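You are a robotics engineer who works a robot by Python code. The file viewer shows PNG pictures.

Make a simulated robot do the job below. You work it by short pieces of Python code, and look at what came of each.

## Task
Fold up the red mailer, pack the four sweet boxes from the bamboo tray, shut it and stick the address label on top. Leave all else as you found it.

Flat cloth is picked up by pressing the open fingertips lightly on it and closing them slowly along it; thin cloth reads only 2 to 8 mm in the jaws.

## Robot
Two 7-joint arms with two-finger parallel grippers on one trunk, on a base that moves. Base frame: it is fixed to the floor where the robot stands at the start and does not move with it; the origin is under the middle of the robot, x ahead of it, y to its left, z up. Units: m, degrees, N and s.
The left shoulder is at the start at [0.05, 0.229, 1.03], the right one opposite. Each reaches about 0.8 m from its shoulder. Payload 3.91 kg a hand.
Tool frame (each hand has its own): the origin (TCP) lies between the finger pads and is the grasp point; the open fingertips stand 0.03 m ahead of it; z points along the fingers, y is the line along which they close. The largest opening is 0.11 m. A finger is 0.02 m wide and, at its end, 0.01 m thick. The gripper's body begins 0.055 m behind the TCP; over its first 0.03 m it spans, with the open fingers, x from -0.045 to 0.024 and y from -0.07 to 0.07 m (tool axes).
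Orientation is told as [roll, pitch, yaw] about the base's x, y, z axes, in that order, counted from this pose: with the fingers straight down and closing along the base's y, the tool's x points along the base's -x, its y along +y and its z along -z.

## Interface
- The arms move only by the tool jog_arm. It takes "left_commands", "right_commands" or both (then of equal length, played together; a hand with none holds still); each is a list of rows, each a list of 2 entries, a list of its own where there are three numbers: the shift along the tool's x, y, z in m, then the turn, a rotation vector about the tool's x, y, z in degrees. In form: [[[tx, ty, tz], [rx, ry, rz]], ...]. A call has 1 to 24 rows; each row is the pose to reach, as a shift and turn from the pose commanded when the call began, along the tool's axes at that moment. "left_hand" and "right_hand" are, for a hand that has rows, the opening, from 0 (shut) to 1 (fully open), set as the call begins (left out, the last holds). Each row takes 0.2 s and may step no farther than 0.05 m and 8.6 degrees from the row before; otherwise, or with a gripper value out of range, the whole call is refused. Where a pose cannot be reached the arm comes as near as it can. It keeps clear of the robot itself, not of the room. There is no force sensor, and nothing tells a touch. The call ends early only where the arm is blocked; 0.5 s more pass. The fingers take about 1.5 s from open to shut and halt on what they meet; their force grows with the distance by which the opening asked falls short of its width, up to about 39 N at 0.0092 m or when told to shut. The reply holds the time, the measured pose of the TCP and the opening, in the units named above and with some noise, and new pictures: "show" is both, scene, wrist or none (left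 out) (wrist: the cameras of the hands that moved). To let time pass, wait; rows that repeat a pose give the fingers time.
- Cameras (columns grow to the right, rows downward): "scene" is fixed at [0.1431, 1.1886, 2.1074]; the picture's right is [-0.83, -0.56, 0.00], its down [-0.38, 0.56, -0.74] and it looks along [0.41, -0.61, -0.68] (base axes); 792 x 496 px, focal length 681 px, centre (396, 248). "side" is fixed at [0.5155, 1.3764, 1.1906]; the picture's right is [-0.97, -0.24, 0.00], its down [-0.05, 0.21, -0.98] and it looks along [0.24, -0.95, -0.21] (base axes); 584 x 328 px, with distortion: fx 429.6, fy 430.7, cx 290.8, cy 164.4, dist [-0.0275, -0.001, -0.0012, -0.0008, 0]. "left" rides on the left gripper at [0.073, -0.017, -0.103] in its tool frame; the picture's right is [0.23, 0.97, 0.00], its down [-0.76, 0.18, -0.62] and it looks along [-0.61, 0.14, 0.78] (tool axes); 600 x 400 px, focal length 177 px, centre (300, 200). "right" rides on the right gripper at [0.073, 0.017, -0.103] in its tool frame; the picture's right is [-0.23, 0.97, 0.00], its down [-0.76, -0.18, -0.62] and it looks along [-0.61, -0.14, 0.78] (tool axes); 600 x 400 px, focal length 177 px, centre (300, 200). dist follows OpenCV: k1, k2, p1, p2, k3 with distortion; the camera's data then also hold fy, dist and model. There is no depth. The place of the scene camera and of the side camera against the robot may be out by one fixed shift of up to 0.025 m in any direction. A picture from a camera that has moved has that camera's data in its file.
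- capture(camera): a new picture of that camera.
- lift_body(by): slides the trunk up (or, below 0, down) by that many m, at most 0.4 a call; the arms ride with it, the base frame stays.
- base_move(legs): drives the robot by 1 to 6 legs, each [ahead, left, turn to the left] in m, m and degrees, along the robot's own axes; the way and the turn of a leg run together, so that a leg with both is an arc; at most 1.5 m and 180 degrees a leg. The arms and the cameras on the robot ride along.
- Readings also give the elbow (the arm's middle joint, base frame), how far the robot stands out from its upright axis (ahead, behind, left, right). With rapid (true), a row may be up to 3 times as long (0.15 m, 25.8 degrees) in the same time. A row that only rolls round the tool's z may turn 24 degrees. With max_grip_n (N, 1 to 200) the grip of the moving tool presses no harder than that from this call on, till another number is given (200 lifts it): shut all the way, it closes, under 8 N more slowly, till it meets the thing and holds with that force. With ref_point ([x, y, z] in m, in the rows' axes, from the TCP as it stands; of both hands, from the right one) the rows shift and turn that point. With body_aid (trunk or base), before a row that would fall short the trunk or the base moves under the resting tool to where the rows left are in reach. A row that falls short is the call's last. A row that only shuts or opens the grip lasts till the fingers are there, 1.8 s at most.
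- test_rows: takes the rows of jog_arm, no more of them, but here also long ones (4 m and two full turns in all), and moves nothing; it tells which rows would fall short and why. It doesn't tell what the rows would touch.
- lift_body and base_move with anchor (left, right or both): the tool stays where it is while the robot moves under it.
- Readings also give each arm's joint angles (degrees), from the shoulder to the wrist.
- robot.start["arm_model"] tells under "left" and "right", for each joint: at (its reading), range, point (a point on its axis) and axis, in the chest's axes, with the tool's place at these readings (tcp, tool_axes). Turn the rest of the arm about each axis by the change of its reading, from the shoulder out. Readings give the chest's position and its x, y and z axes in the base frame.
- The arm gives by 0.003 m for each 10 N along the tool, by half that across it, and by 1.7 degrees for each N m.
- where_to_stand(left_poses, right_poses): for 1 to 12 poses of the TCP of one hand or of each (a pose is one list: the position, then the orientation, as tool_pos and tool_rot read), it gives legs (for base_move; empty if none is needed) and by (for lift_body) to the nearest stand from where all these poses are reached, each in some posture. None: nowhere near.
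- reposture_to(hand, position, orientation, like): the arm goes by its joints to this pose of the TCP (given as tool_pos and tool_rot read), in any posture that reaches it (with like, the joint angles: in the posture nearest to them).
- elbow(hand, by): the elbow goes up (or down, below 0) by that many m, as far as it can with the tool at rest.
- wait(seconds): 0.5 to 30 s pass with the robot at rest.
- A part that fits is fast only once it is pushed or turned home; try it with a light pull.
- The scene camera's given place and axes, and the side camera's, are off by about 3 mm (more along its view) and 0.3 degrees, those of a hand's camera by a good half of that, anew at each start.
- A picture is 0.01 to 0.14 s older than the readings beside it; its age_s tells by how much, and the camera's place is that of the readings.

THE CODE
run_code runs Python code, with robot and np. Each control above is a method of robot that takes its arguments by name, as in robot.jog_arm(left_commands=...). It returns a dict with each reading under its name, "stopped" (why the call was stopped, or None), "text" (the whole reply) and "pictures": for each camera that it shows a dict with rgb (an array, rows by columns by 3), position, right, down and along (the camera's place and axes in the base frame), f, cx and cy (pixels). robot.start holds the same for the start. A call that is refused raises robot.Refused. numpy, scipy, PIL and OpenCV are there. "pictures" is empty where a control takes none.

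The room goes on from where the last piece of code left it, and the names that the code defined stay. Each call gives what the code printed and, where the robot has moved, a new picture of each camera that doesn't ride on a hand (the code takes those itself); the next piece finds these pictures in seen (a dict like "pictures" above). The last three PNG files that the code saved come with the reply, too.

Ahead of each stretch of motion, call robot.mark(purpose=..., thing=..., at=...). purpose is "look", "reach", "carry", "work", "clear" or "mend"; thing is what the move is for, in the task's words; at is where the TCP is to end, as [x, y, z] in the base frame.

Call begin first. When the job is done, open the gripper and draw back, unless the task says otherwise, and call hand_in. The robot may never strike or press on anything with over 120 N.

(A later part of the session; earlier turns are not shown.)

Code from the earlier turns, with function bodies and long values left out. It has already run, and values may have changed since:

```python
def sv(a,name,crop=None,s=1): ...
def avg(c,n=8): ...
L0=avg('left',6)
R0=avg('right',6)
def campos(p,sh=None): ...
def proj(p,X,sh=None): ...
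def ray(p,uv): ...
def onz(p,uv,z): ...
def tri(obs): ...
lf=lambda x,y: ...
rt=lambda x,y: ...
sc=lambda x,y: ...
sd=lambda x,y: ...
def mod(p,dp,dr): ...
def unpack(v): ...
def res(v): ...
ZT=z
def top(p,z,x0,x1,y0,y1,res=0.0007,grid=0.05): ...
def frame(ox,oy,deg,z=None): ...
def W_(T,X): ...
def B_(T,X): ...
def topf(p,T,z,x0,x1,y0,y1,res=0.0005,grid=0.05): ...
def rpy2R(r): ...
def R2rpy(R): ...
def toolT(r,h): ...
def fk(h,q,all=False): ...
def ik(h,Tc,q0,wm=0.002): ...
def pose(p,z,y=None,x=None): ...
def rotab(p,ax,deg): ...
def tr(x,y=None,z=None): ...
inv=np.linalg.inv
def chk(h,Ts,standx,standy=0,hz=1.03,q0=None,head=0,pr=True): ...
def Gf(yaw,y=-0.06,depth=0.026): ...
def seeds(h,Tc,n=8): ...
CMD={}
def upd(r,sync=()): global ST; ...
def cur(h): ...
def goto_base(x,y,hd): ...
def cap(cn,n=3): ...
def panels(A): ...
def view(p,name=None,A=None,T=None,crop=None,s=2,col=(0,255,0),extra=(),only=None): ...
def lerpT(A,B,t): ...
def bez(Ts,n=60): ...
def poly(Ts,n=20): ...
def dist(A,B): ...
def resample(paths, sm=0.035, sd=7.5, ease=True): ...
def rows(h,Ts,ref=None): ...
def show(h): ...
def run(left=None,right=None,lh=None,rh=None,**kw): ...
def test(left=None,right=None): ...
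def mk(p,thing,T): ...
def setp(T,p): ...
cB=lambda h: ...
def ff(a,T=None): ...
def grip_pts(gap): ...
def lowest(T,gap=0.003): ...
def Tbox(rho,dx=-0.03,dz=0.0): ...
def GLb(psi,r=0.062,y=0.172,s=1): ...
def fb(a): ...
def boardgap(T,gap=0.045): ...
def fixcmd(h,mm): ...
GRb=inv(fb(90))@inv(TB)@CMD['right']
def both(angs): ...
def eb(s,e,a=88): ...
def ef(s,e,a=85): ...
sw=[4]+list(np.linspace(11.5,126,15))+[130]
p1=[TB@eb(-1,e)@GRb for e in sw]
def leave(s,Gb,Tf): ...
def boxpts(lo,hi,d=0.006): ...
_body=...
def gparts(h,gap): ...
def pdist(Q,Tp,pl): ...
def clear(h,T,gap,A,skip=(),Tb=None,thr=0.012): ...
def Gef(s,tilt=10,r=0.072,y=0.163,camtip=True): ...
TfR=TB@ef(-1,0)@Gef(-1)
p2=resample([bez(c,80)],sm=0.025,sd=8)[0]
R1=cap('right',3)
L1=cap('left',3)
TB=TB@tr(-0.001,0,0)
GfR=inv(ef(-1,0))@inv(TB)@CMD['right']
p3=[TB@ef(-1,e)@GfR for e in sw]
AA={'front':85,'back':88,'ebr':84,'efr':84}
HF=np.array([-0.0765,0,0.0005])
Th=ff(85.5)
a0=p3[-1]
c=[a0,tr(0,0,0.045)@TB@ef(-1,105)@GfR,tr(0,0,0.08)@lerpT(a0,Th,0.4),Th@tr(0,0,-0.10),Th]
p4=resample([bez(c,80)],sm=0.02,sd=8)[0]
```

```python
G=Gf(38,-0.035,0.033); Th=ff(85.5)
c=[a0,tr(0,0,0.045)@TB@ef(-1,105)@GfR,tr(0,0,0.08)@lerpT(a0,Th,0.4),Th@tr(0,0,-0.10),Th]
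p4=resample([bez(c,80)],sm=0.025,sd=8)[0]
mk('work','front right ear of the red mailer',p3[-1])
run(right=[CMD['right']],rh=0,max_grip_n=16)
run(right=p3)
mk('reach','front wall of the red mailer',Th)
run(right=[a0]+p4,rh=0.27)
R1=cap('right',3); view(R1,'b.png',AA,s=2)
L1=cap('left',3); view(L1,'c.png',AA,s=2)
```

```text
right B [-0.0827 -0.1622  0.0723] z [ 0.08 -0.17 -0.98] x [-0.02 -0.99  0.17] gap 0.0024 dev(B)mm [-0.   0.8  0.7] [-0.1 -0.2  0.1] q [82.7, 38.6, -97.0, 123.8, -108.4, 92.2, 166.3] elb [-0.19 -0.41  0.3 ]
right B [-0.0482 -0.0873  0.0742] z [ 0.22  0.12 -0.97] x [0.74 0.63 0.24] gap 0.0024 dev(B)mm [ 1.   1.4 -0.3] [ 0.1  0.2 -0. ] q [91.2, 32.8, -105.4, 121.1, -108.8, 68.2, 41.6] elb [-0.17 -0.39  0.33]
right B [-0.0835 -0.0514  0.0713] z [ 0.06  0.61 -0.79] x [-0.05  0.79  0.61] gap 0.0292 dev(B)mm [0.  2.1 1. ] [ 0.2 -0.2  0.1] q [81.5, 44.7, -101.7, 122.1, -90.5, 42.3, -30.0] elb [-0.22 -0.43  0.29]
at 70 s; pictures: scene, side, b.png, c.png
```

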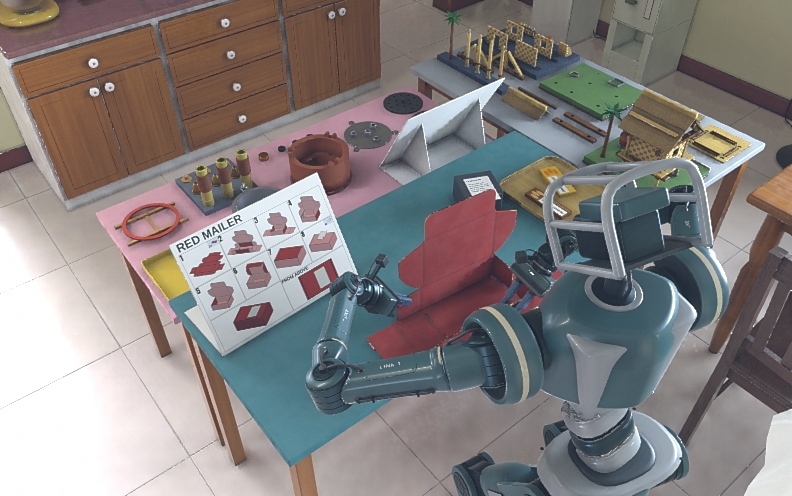

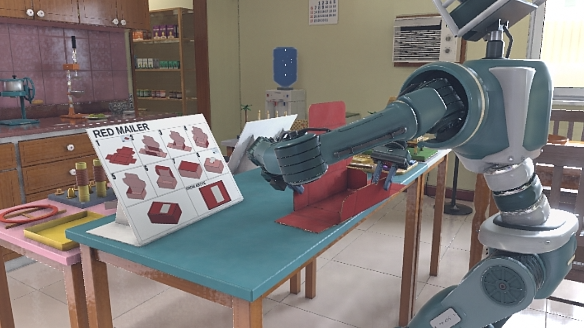

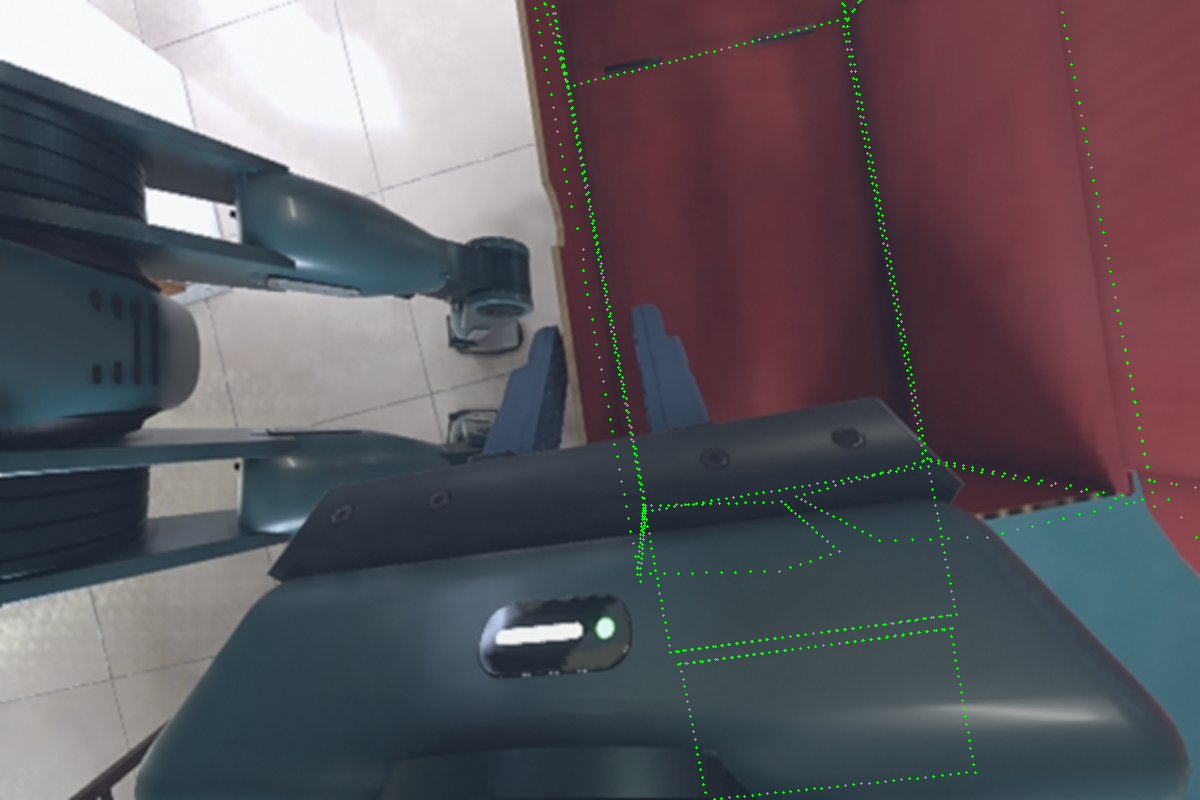

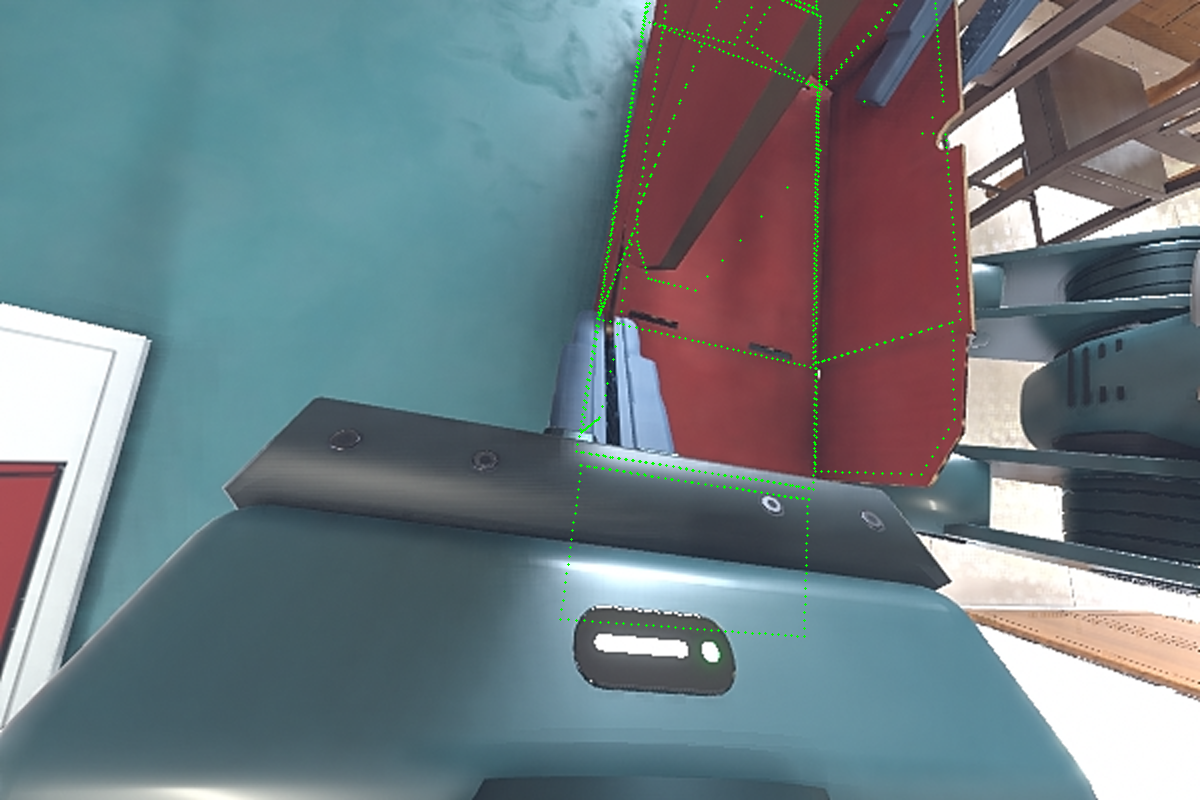

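```python
run(right=[CMD['right']],rh=0,max_grip_n=38)
R1=cap('right',3); view(R1,'b.png',AA,s=2)
L1=cap('left',3); view(L1,'c.png',AA,s=2)
S1=cap('scene',3); view(S1,'a.png',AA,crop=(350,170,580,380),s=5)
```

```text
right B [-0.0833 -0.053   0.0719] z [ 0.07  0.61 -0.79] x [-0.04  0.79  0.61] gap 0.0028 dev(B)mm [0.2 0.5 1.6] [-0.3 -0.2  0.5] q [81.5, 44.9, -101.7, 122.3, -91.2, 42.1, -29.1] elb [-0.22 -0.43  0.28]
at 71 s; pictures: scene, side, b.png, c.png, a.png
```

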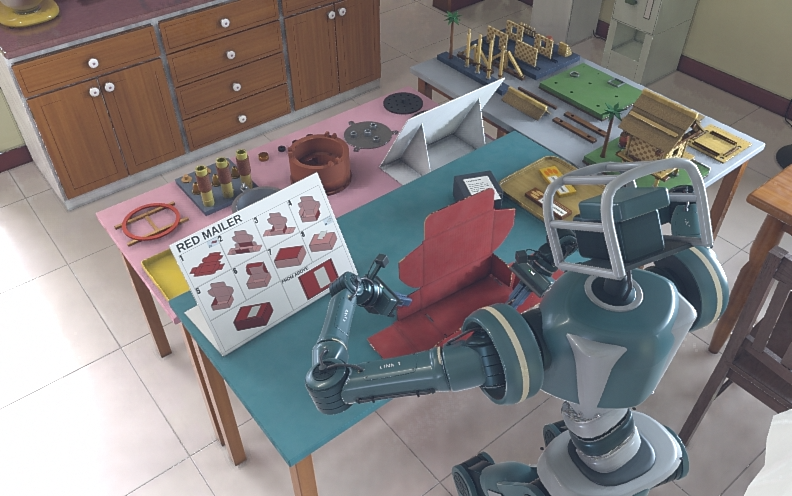

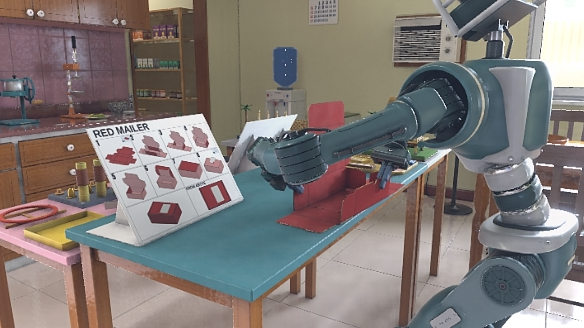

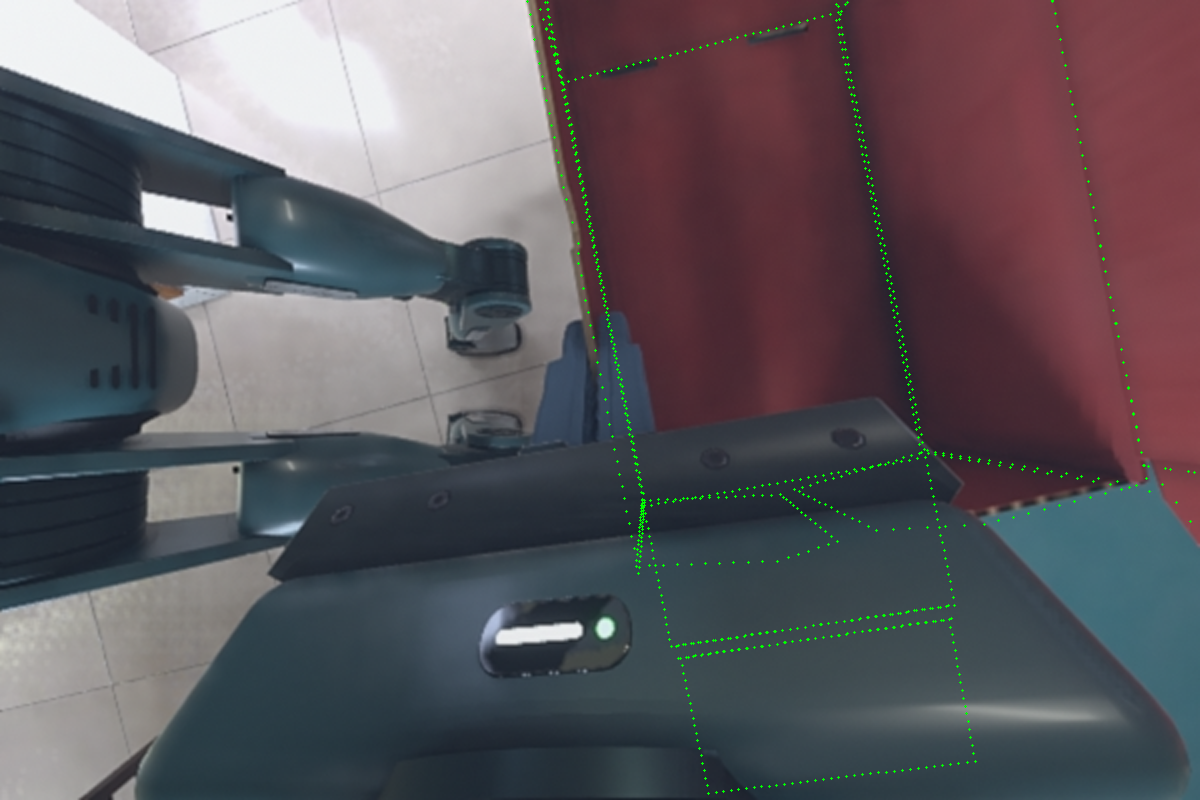

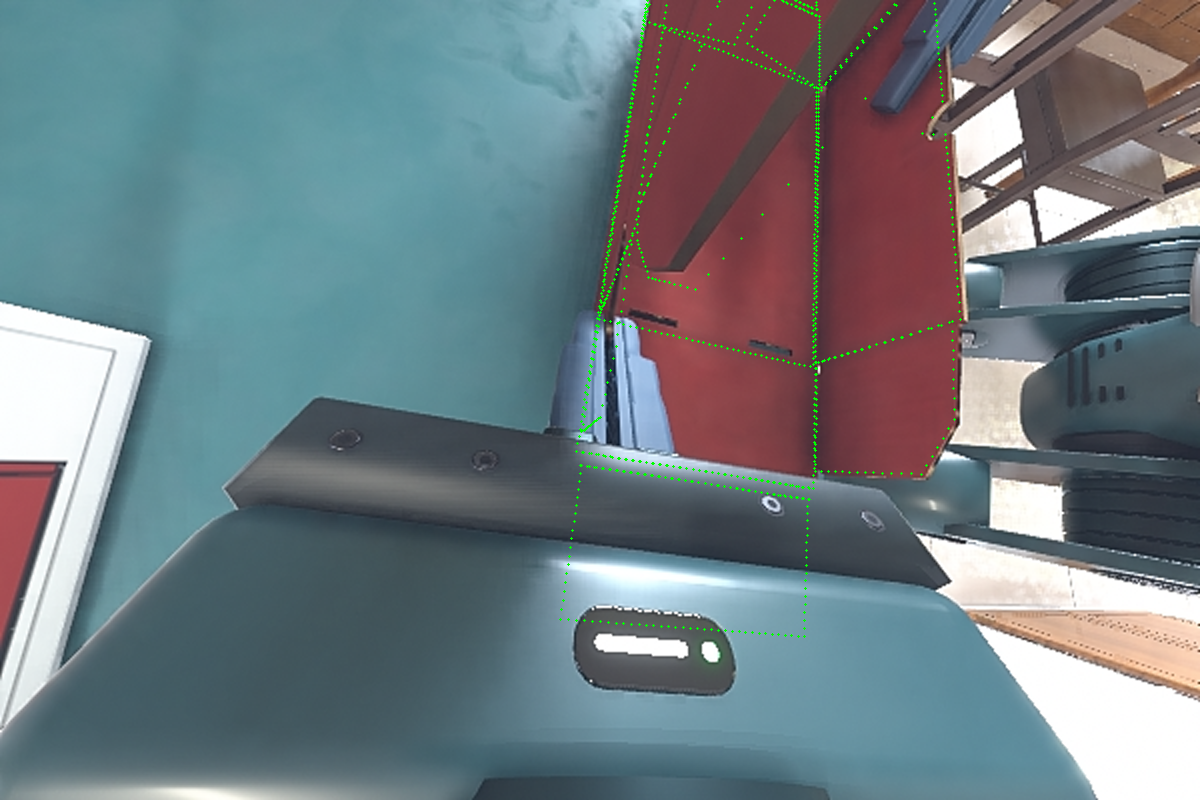

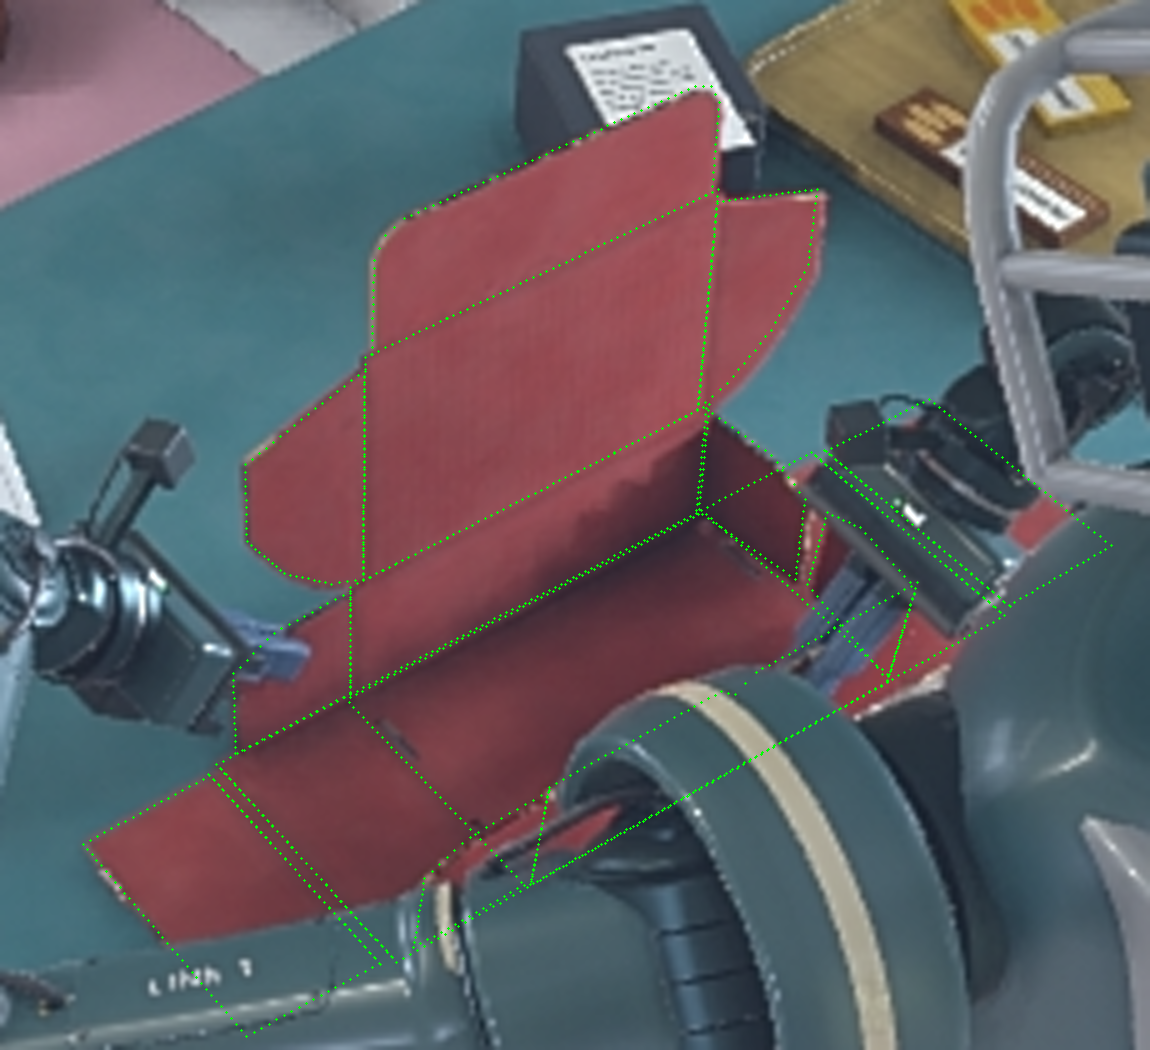

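```python
TB=TB@tr(0.0005,0.0015,0)
G=inv(rotab(HF,[0,1,0],85.5))@inv(TB)@CMD['right']
GLb2=inv(fb(88))@inv(TB)@CMD['left']
sw1=[4]+list(np.linspace(11,60,7))+[64]
q1=[TB@eb(1,e)@GLb2 for e in sw1]
gp=0.04
def pushL(e,yaw,psi,rad=0.041,zc=0.058):
    c_=W_(eb(1,e),[0.076+zc,0.118+rad,-0.0015])
    T=eb(1,yaw)@fb(0)@GLb(psi,0.07,0.18,1)
    # outer finger = the one on the outer side of the ear
    n_=eb(1,e)[:3,:3]@np.array([0,0,-1.]); sg=np.sign(T[:3,1]@n_)
    T[:3,3]=c_-T[:3,:3]@np.array([0.0115,sg*gp/2,0.029]); return TB@T
es=[72,82,93,104,115,125,131]
q2=[pushL(e,np.interp(e,[64,131],[64,70]),np.interp(e,[64,131],[40,56])) for e in es]
for e,T in zip(es,q2): print(e,np.round(B_(TB,T[:3,3]),3),clear('left',T,gp,{**AA,'ebl':e}))
print([np.round(dist(a,b),3) for a,b in zip([q1[-1]]+q2[:-1],q2)])
GfL=Gef(1,tilt=0,camtip=False,y=0.166)
TfL=TB@ef(1,0,88.5)@GfL
a0=q2[-1]
c=[a0,tr(0,0,0.055)@pushL(105,70,56),tr(0,0,0.09)@lerpT(a0,TfL,0.5),TfL@tr(0,0,-0.1),TfL]
q3=resample([bez(c,80)],sm=0.025,sd=8)[0]
AA.update(ebl=84,front=88.5)
for T in q3: print(np.round(B_(TB,W_(T,[0,0,.03])),3),clear('left',T,gp,AA))
q4=[TB@ef(1,e,88.5)@GfL for e in sw]
for e,T in zip(sw,q4): print(int(e),clear('left',T,0.003,{**AA,'efl':e},skip=('efl',)),end=' ')
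r=test(left=q1[::2]+q2[::2]+q3[::2]+[TfL]+q4[2::3]+[q4[-1]])
def handgap(TL,TR,gl=0.04,gr=0.003):
    from scipy.spatial import cKDTree
    a=W_(TL,np.vstack(list(gparts('left',gl).values()))); b=W_(TR,np.vstack(list(gparts('right',gr).values())))
    return cKDTree(a).query(b)[0].min()
print('hands',min(handgap(T,ff(88.5)) for T in q1+q2+q3+q4))
```

```text
72 [0.006 0.127 0.071] ['f--ebl 1', 'body-front -0', 'body-efl 4']
82 [0.005 0.119 0.073] ['f--ebl 1', 'body-front 2', 'body-efl 8']
93 [0.005 0.11  0.074] ['f--ebl 0', 'body-front 6']
104 [0.006 0.102 0.075] ['f--ebl -0', 'body-front 11']
115 [0.009 0.093 0.076] ['f--ebl -0']
125 [0.014 0.086 0.077] ['f+-ebl 11', 'f--ebl -1']
131 [0.017 0.082 0.078] ['f+-ebl 10', 'f--ebl -1']
[array([0.028, 2.04 ]), array([0.008, 2.55 ]), array([0.009, 2.805]), array([0.009, 2.805]), array([0.009, 2.805]), array([0.008, 2.55 ]), array([0.005, 1.53 ])]
[0.029 0.08  0.064] ['f--ebl 6']
[0.02  0.089 0.084] ['f--ebl 5']
[0.009 0.098 0.099] []
[-0.003  0.106  0.109] []
[-0.014  0.113  0.115] []
[-0.025  0.121  0.118] []
[-0.036  0.13   0.12 ] []
[-0.047  0.138  0.118] []
[-0.057  0.147  0.112] []
[-0.068  0.156  0.1  ] []
[-0.076  0.163  0.078] []
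[-0.079  0.166  0.054] []
[-0.079  0.166  0.042] []
4 [] 11 [] 19 [] 27 [] 36 [] 44 [] 52 [] 60 [] 68 [] 76 [] 85 [] 93 [] 101 [] 109 [] 117 [] 126 [] 130 [] every row is in reach
hands 0.061726254276037666
at 71 s; pictures: scene, side
```

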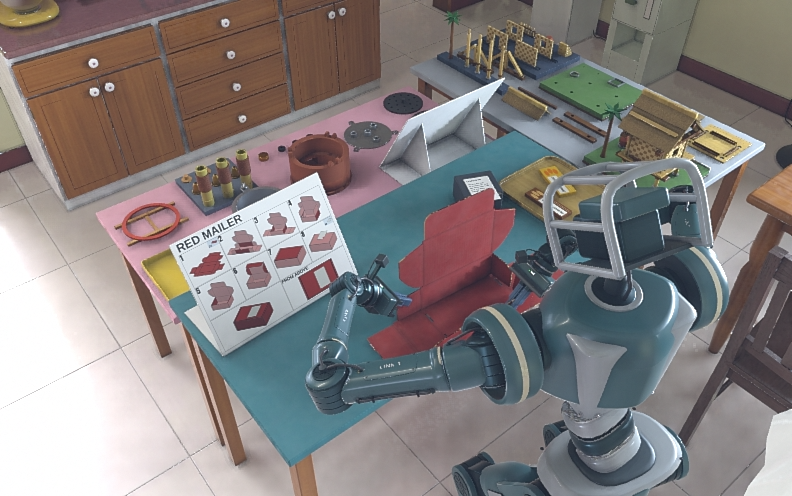

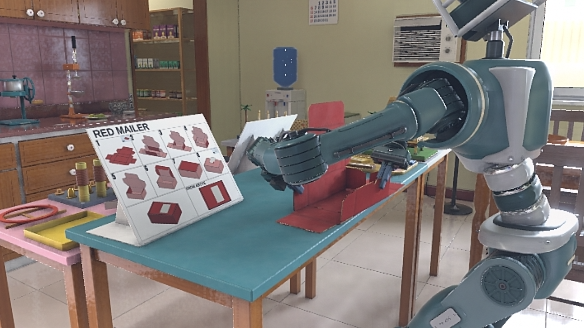

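```python
es=[66,76,88,100,112,124,131]
q2=[pushL(e,np.interp(e,[64,131],[64,70]),np.interp(e,[64,66,76,88],[40,46,52,56]),zc=0.061) for e in es]
for e,T in zip(es,q2): print(e,clear('left',T,gp,{**AA,'ebl':e}),end=' ')
a0=q2[-1]
c=[a0,tr(0,0,0.055)@pushL(105,70,56),tr(0,0,0.09)@lerpT(a0,TfL,0.5),TfL@tr(0,0,-0.1),TfL]
q3=resample([bez(c,80)],sm=0.025,sd=8)[0]
mk('work','back left ear of the red mailer',q2[-1])
run(left=q1,right=[ff(a) for a in np.linspace(86,88.5,len(q1))],max_grip_n=38)
run(left=[q1[-1]]+q2,lh=gp/0.11)
L1=cap('left',2); view(L1,'a.png',{**AA,'ebl':131},s=2)
mk('reach','front left ear of the red mailer',TfL)
run(left=q3,lh=0.3)
R1=cap('right',3); view(R1,'b.png',AA,s=2)
L1=cap('left',3); view(L1,'c.png',AA,s=2)
```

```text
66 ['f--ebl 1', 'body-front 7', 'body-efl 10'] 76 ['f--ebl 1'] 88 ['f--ebl 1'] 100 ['f--ebl 0'] 112 ['f--ebl -0'] 124 ['f+-ebl 11', 'f--ebl -1'] 131 ['f+-ebl 10', 'f--ebl -1'] left B [0.0268 0.1435 0.0773] z [ 0.67 -0.34 -0.66] x [ 0.6  -0.28  0.75] gap 0.002 dev(B)mm [ 1.1 -1.9  1.1] [-0.3  0.3  0.3] q [36.4, 62.2, -61.8, 137.2, -161.5, 64.1, 62.0] elb [-0.17  0.5   0.2 ]
right B [-0.0792 -0.0528  0.0715] z [ 0.03  0.62 -0.79] x [-0.01  0.79  0.62] gap 0.0028 dev(B)mm [1.1 2.2 0.9] [-0.6  0.2  0.5] q [81.2, 44.2, -100.9, 120.1, -86.7, 43.4, -31.4] elb [-0.22 -0.43  0.28]
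left B [0.0172 0.0804 0.0811] z [ 0.5  -0.19 -0.84] x [ 0.79 -0.28  0.54] gap 0.0398 dev(B)mm [ 0.4 -1.9  0.4] [-0.1  0.3  0.1] q [48.9, 40.7, -64.5, 129.7, -145.8, 92.0, 64.4] elb [-0.1   0.41  0.17]
left B [-0.0778  0.1636  0.0712] z [ 0.03  0.   -1.  ] x [-0. -1. -0.] gap 0.0327 dev(B)mm [ 1.6 -2.4 -0.7] [ 0.  -0.1  0.1] q [54.5, 53.1, -66.8, 135.8, -110.4, 100.1, -2.9] elb [-0.11  0.46  0.22]
at 79 s; pictures: scene, side, a.png, b.png, c.png
```

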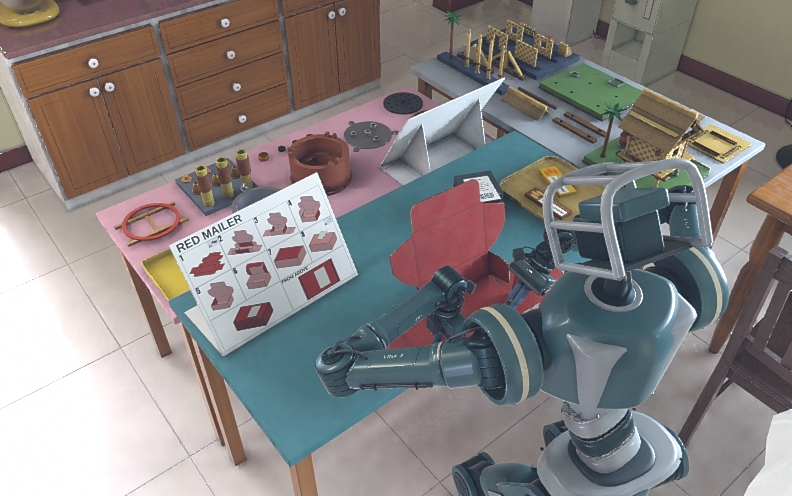

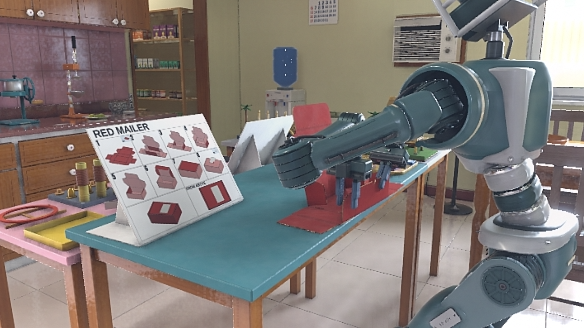

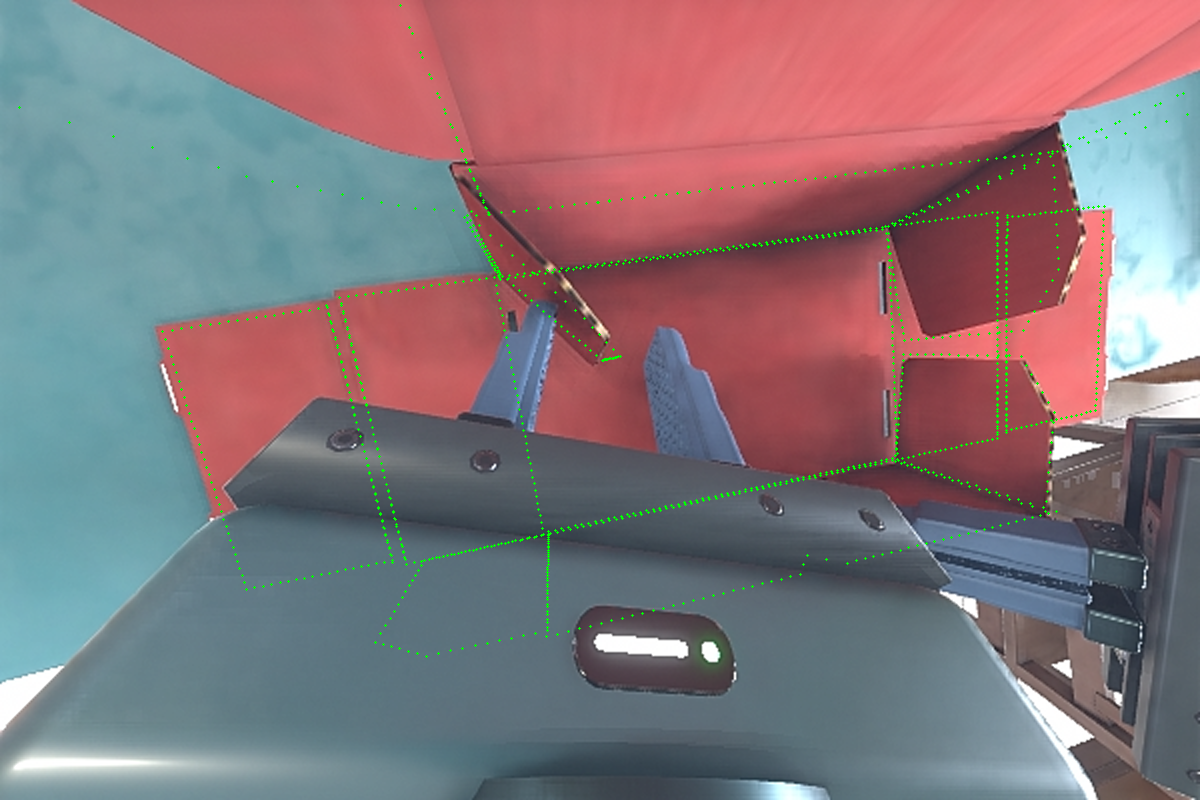

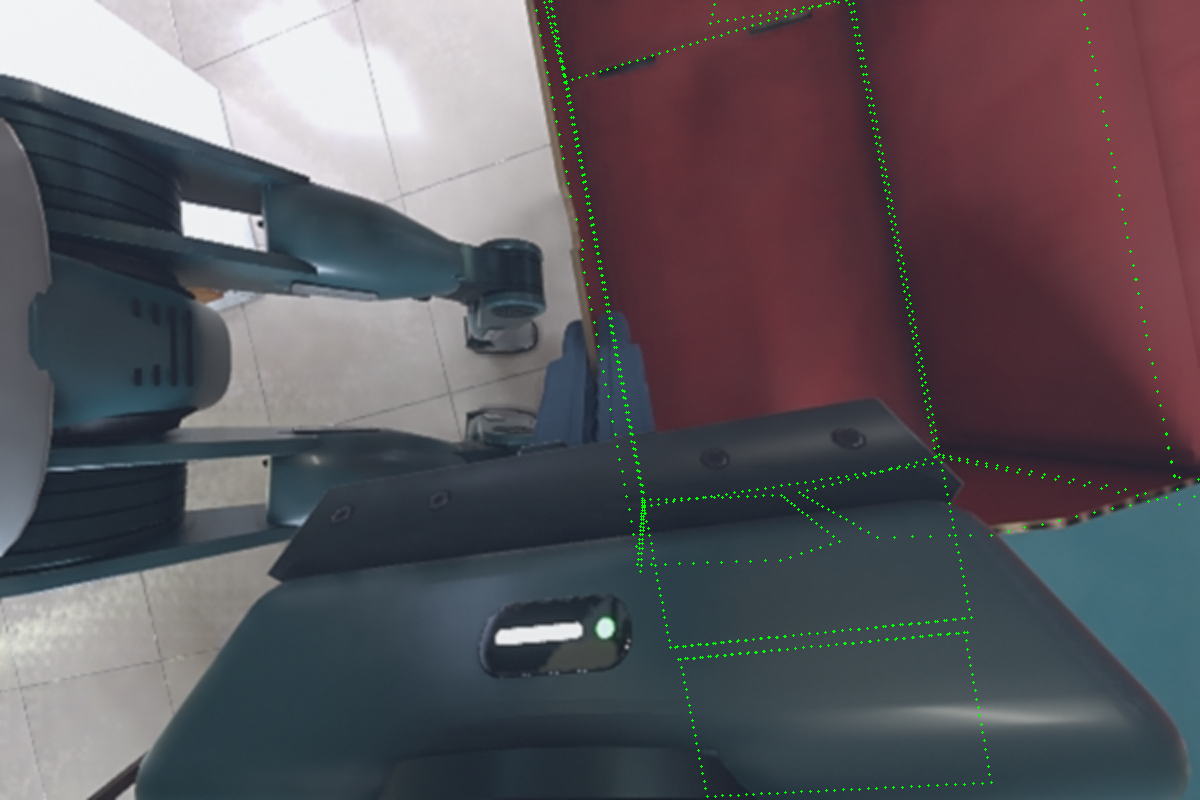

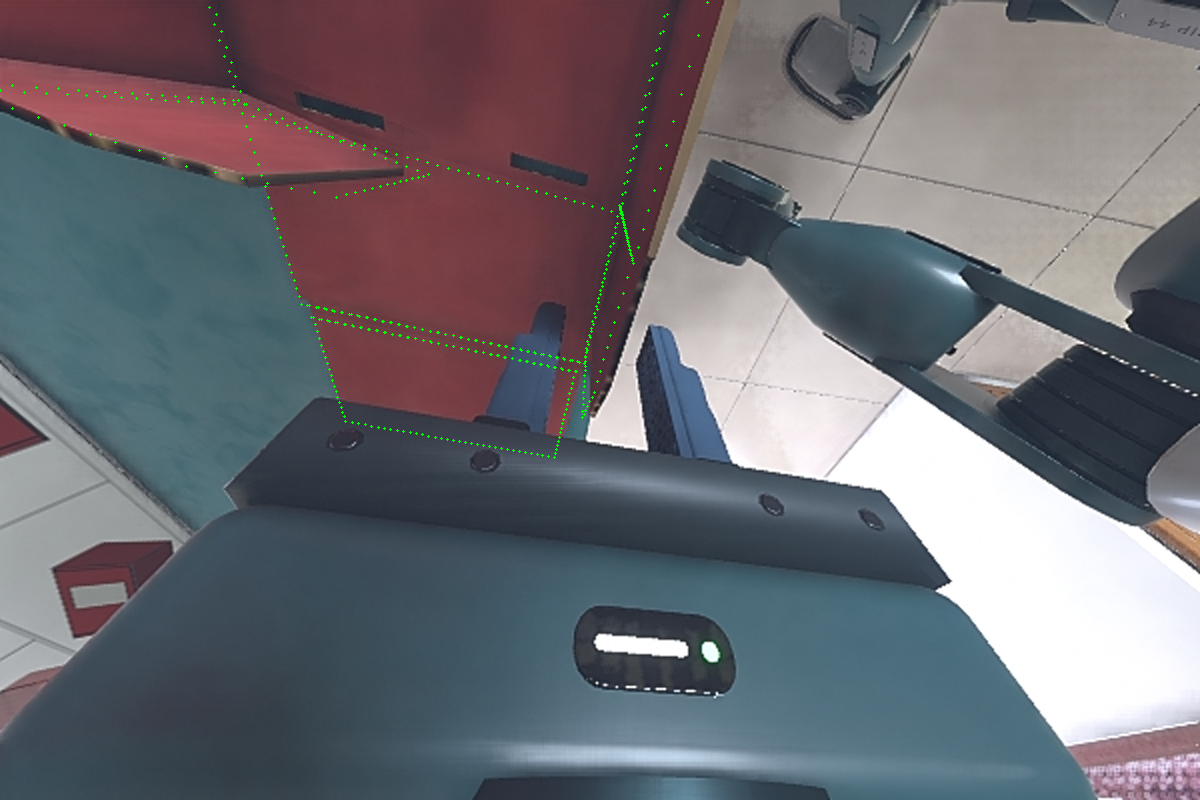

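```python
for nm,p,uvs in(('L',L1,[(299,100),(384,122),(512,160),(587,179)]),('R',R1,[(811,17),(750,31),(655,61),(600,74)])):
    print(nm,[np.round(B_(TB,onz(p,np.array(uv)/2,ZT+0.0015)),4)[:2] for uv in uvs])
print('front top', B_(TB,onz(L1,np.array([652,258])/2,ZT+0.080)),B_(TB,onz(L1,np.array([728,0])/2,ZT+0.080)))
AA['back']=79
D1=cap('side',3); view(D1,'c.png',AA,crop=(220,90,420,250),s=6)
view(L1,'a.png',None,crop=(100,0,400,230),s=4)
```

```text
L [array([0.052 , 0.1114]), array([0.0213, 0.111 ]), array([-0.0281,  0.112 ]), array([-0.0591,  0.1115])]
R [array([0.0543, 0.1153]), array([0.0242, 0.1174]), array([-0.026 ,  0.1165]), array([-0.0562,  0.1184])]
front top [-0.08115782  0.11518334  0.08      ] [-0.08035305  0.0700345   0.08      ]
at 79 s; pictures: c.png, a.png
```

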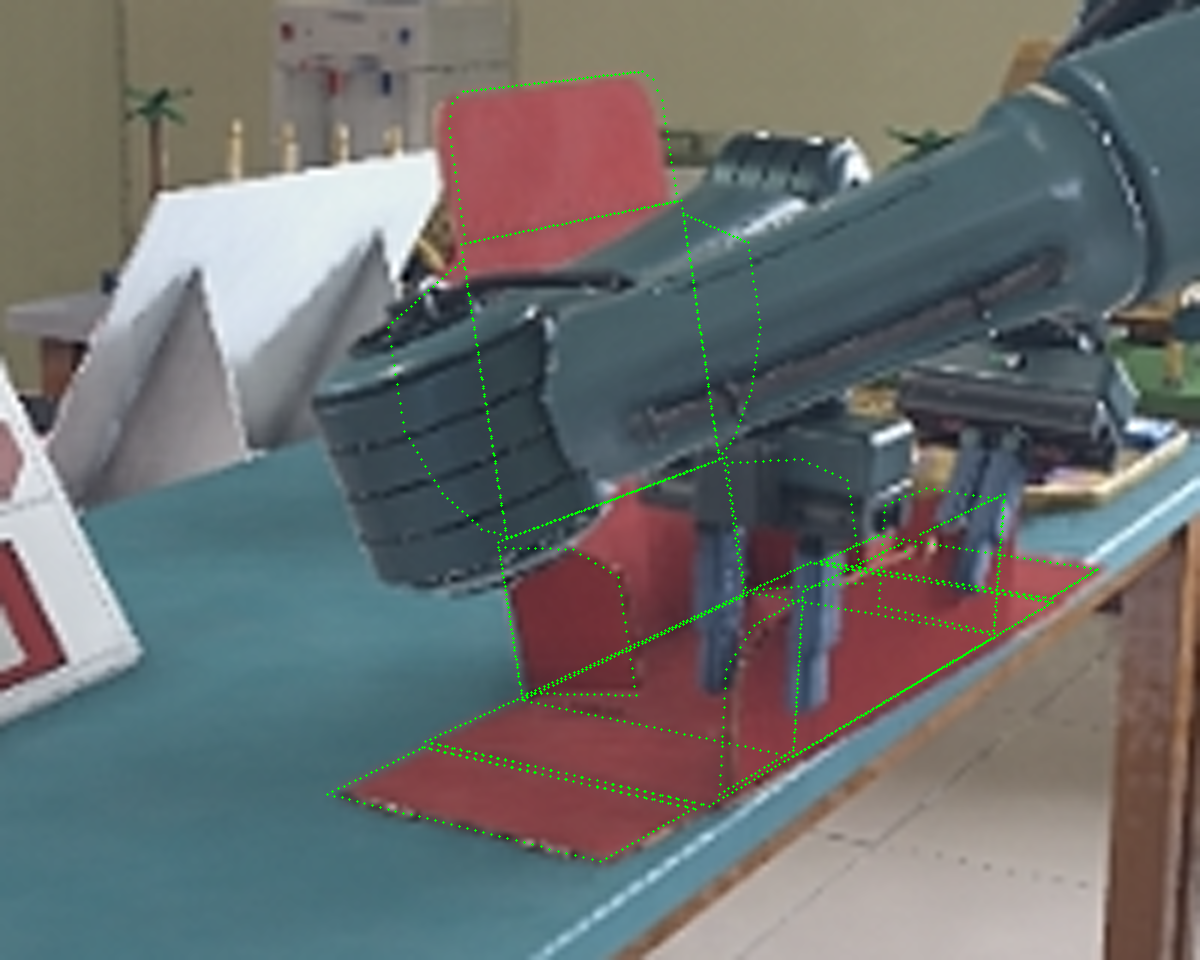

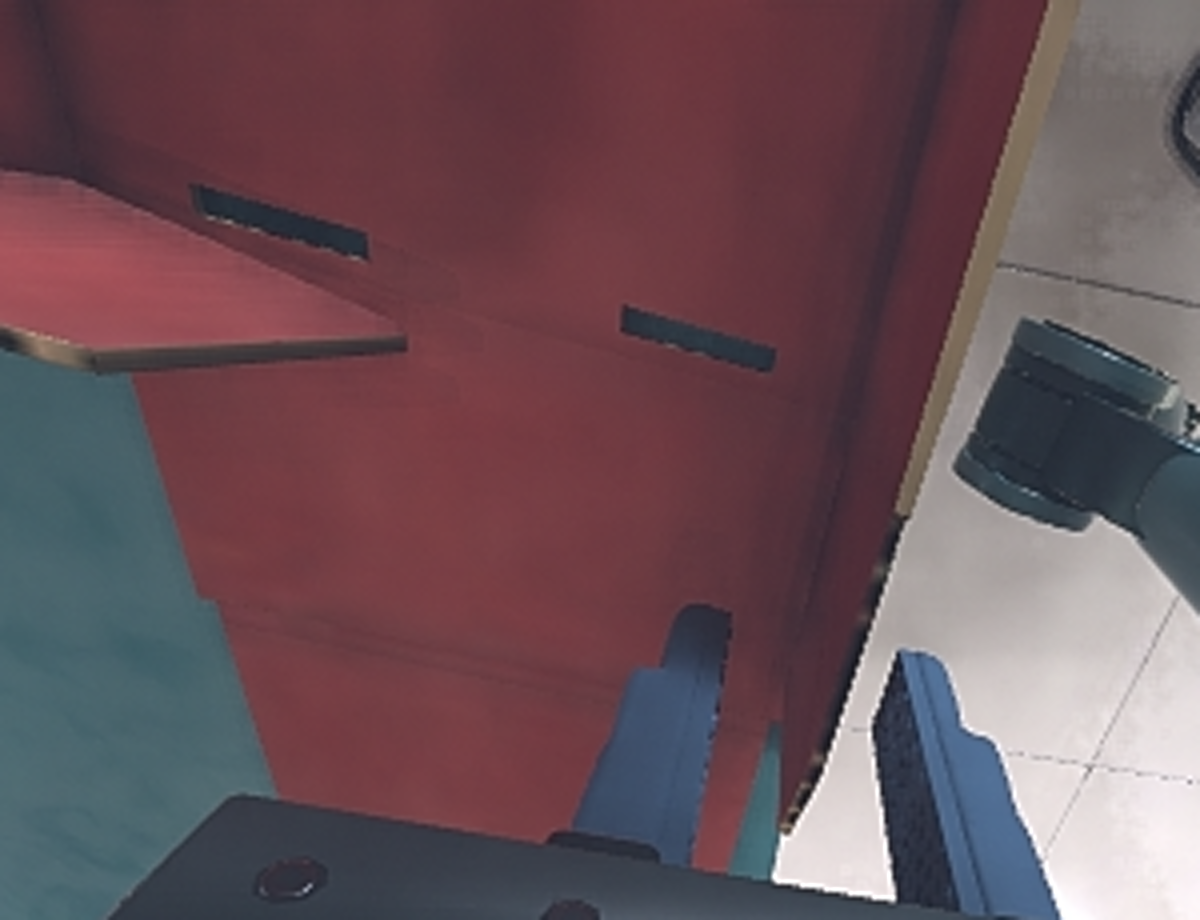

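```python
TB=TB@tr(-0.0015,-0.0025,0)@rotab([0,0,0],[0,0,1],0.5)
fixcmd('left',[1.2,-2.1,0]); fixcmd('right',[0.6,1.4,0.6])
G=inv(rotab(HF,[0,1,0],88.5))@inv(TB)@CMD['right']
TfL=TB@ef(1,0,88.5)@GfL
print(np.round(1000*TB[:3,:3].T@(TfL[:3,3]-CMD['left'][:3,3]),1))
q4=[TB@ef(1,e,88.5)@GfL for e in sw]
mk('work','front left ear of the red mailer',q4[-1])
run(left=[TfL],lh=0,max_grip_n=16)
run(left=q4)
AA.update(back=77,efl=84)
L1=cap('left',3); view(L1,'c.png',{**AA,'efl':130},s=2)
R1=cap('right',3); view(R1,'b.png',{**AA,'efl':130},s=2)
```

```text
[-4.2 -1.1  0. ]
left B [-0.0798  0.1661  0.0709] z [ 0.03 -0.   -1.  ] x [-0. -1.  0.] gap 0.0126 dev(B)mm [-0.4  0.1 -1. ] [-0.   0.2  0.1] q [54.3, 53.0, -66.8, 136.7, -110.6, 100.3, -1.5] elb [-0.11  0.46  0.21]
left B [-0.0404  0.0906  0.0722] z [ 0.02  0.   -1.  ] x [-0.76  0.65 -0.02] gap 0.0026 dev(B)mm [ 1.4  3.1 -0.7] [-0.1  0.2  0.6] q [69.2, 38.1, -80.2, 122.1, -107.0, 96.0, -127.8] elb [-0.05  0.39  0.24]
at 84 s; pictures: scene, side, c.png, b.png
```

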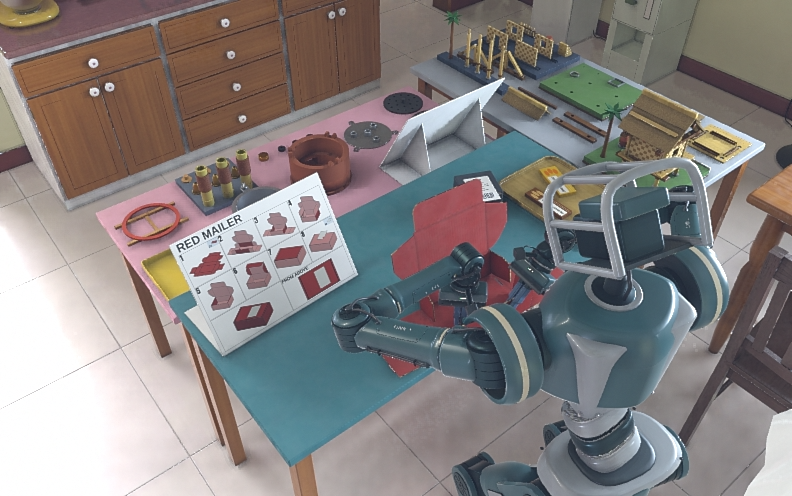

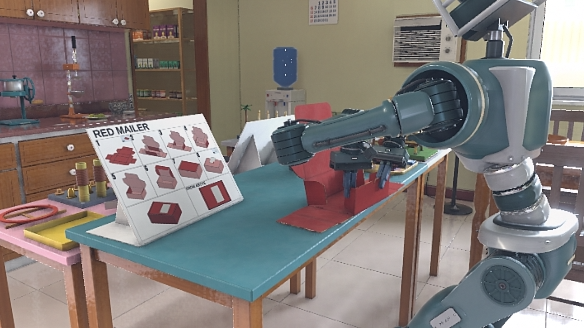

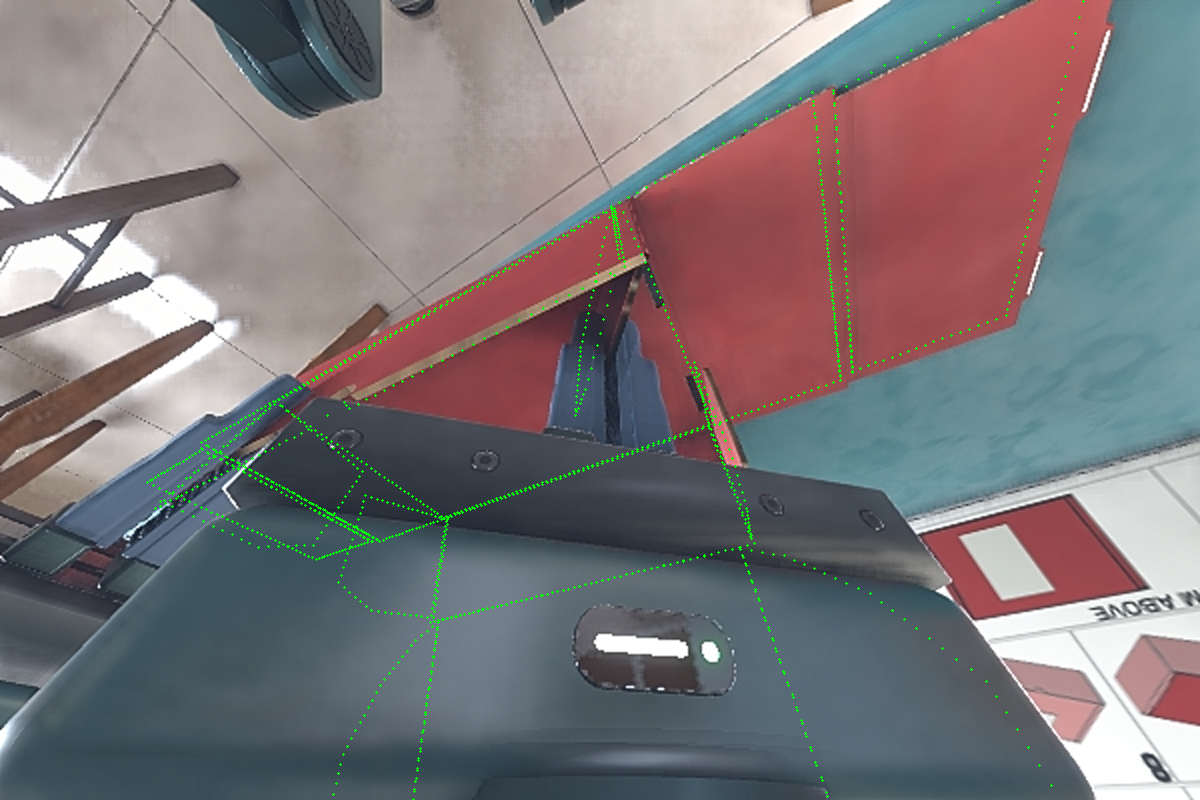

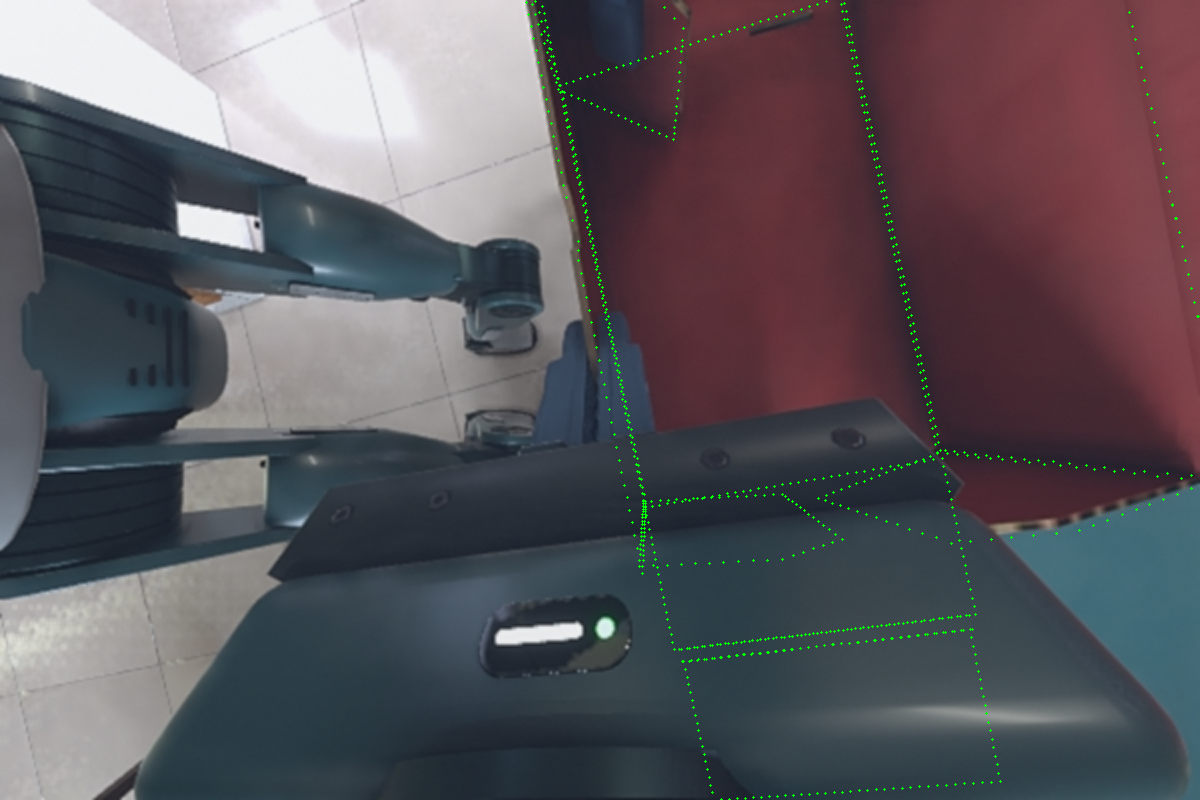

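```python
PIC=[]
_cap0=cap
def cap(cn,n=3):
    p=_cap0(cn,n); PIC.append((cn,p)); return p
PIC+= [('left',L1),('right',R1)]
ims=[]
for h,p in(('left',L0),('right',R0)):
    Tc=np.eye(4); Tc[:3,0]=p['right']; Tc[:3,1]=p['down']; Tc[:3,2]=p['along']; Tc[:3,3]=p['position']
    s=-1 if h=='left' else 1
    al=np.array([-0.073,-s*0.017,0.103-0.0095]); 
    p1=cap(h,1); Tc1=np.eye(4); Tc1[:3,0]=p1['right']; Tc1[:3,1]=p1['down']; Tc1[:3,2]=p1['along']; Tc1[:3,3]=p1['position']
    E=inv(cur(h))@Tc1; print(h,np.round(E[:3],4))
    Tt=Tc@inv(E)
    F=np.eye(4); F[:3,0]=-Tt[:3,2]; F[:3,1]=Tt[:3,1]; F[:3,2]=np.cross(F[:3,0],F[:3,1]); F[:3,3]=W_(Tt,[-0.01,0,0])
    ims.append(topf(p,F,0,-0.045,0.03,-0.09,0.09,0.000125,0.01))
sv(np.vstack(ims),'a.png')
```

```text
left [[ 2.293e-01 -7.608e-01 -6.071e-01  7.430e-02]
 [ 9.734e-01  1.794e-01  1.429e-01 -1.650e-02]
 [ 2.000e-04 -6.237e-01  7.817e-01 -1.036e-01]]
right [[-0.2284 -0.7624 -0.6055  0.0715]
 [ 0.9736 -0.1796 -0.1412  0.0164]
 [-0.001  -0.6217  0.7832 -0.1025]]
at 84 s; pictures: a.png
```

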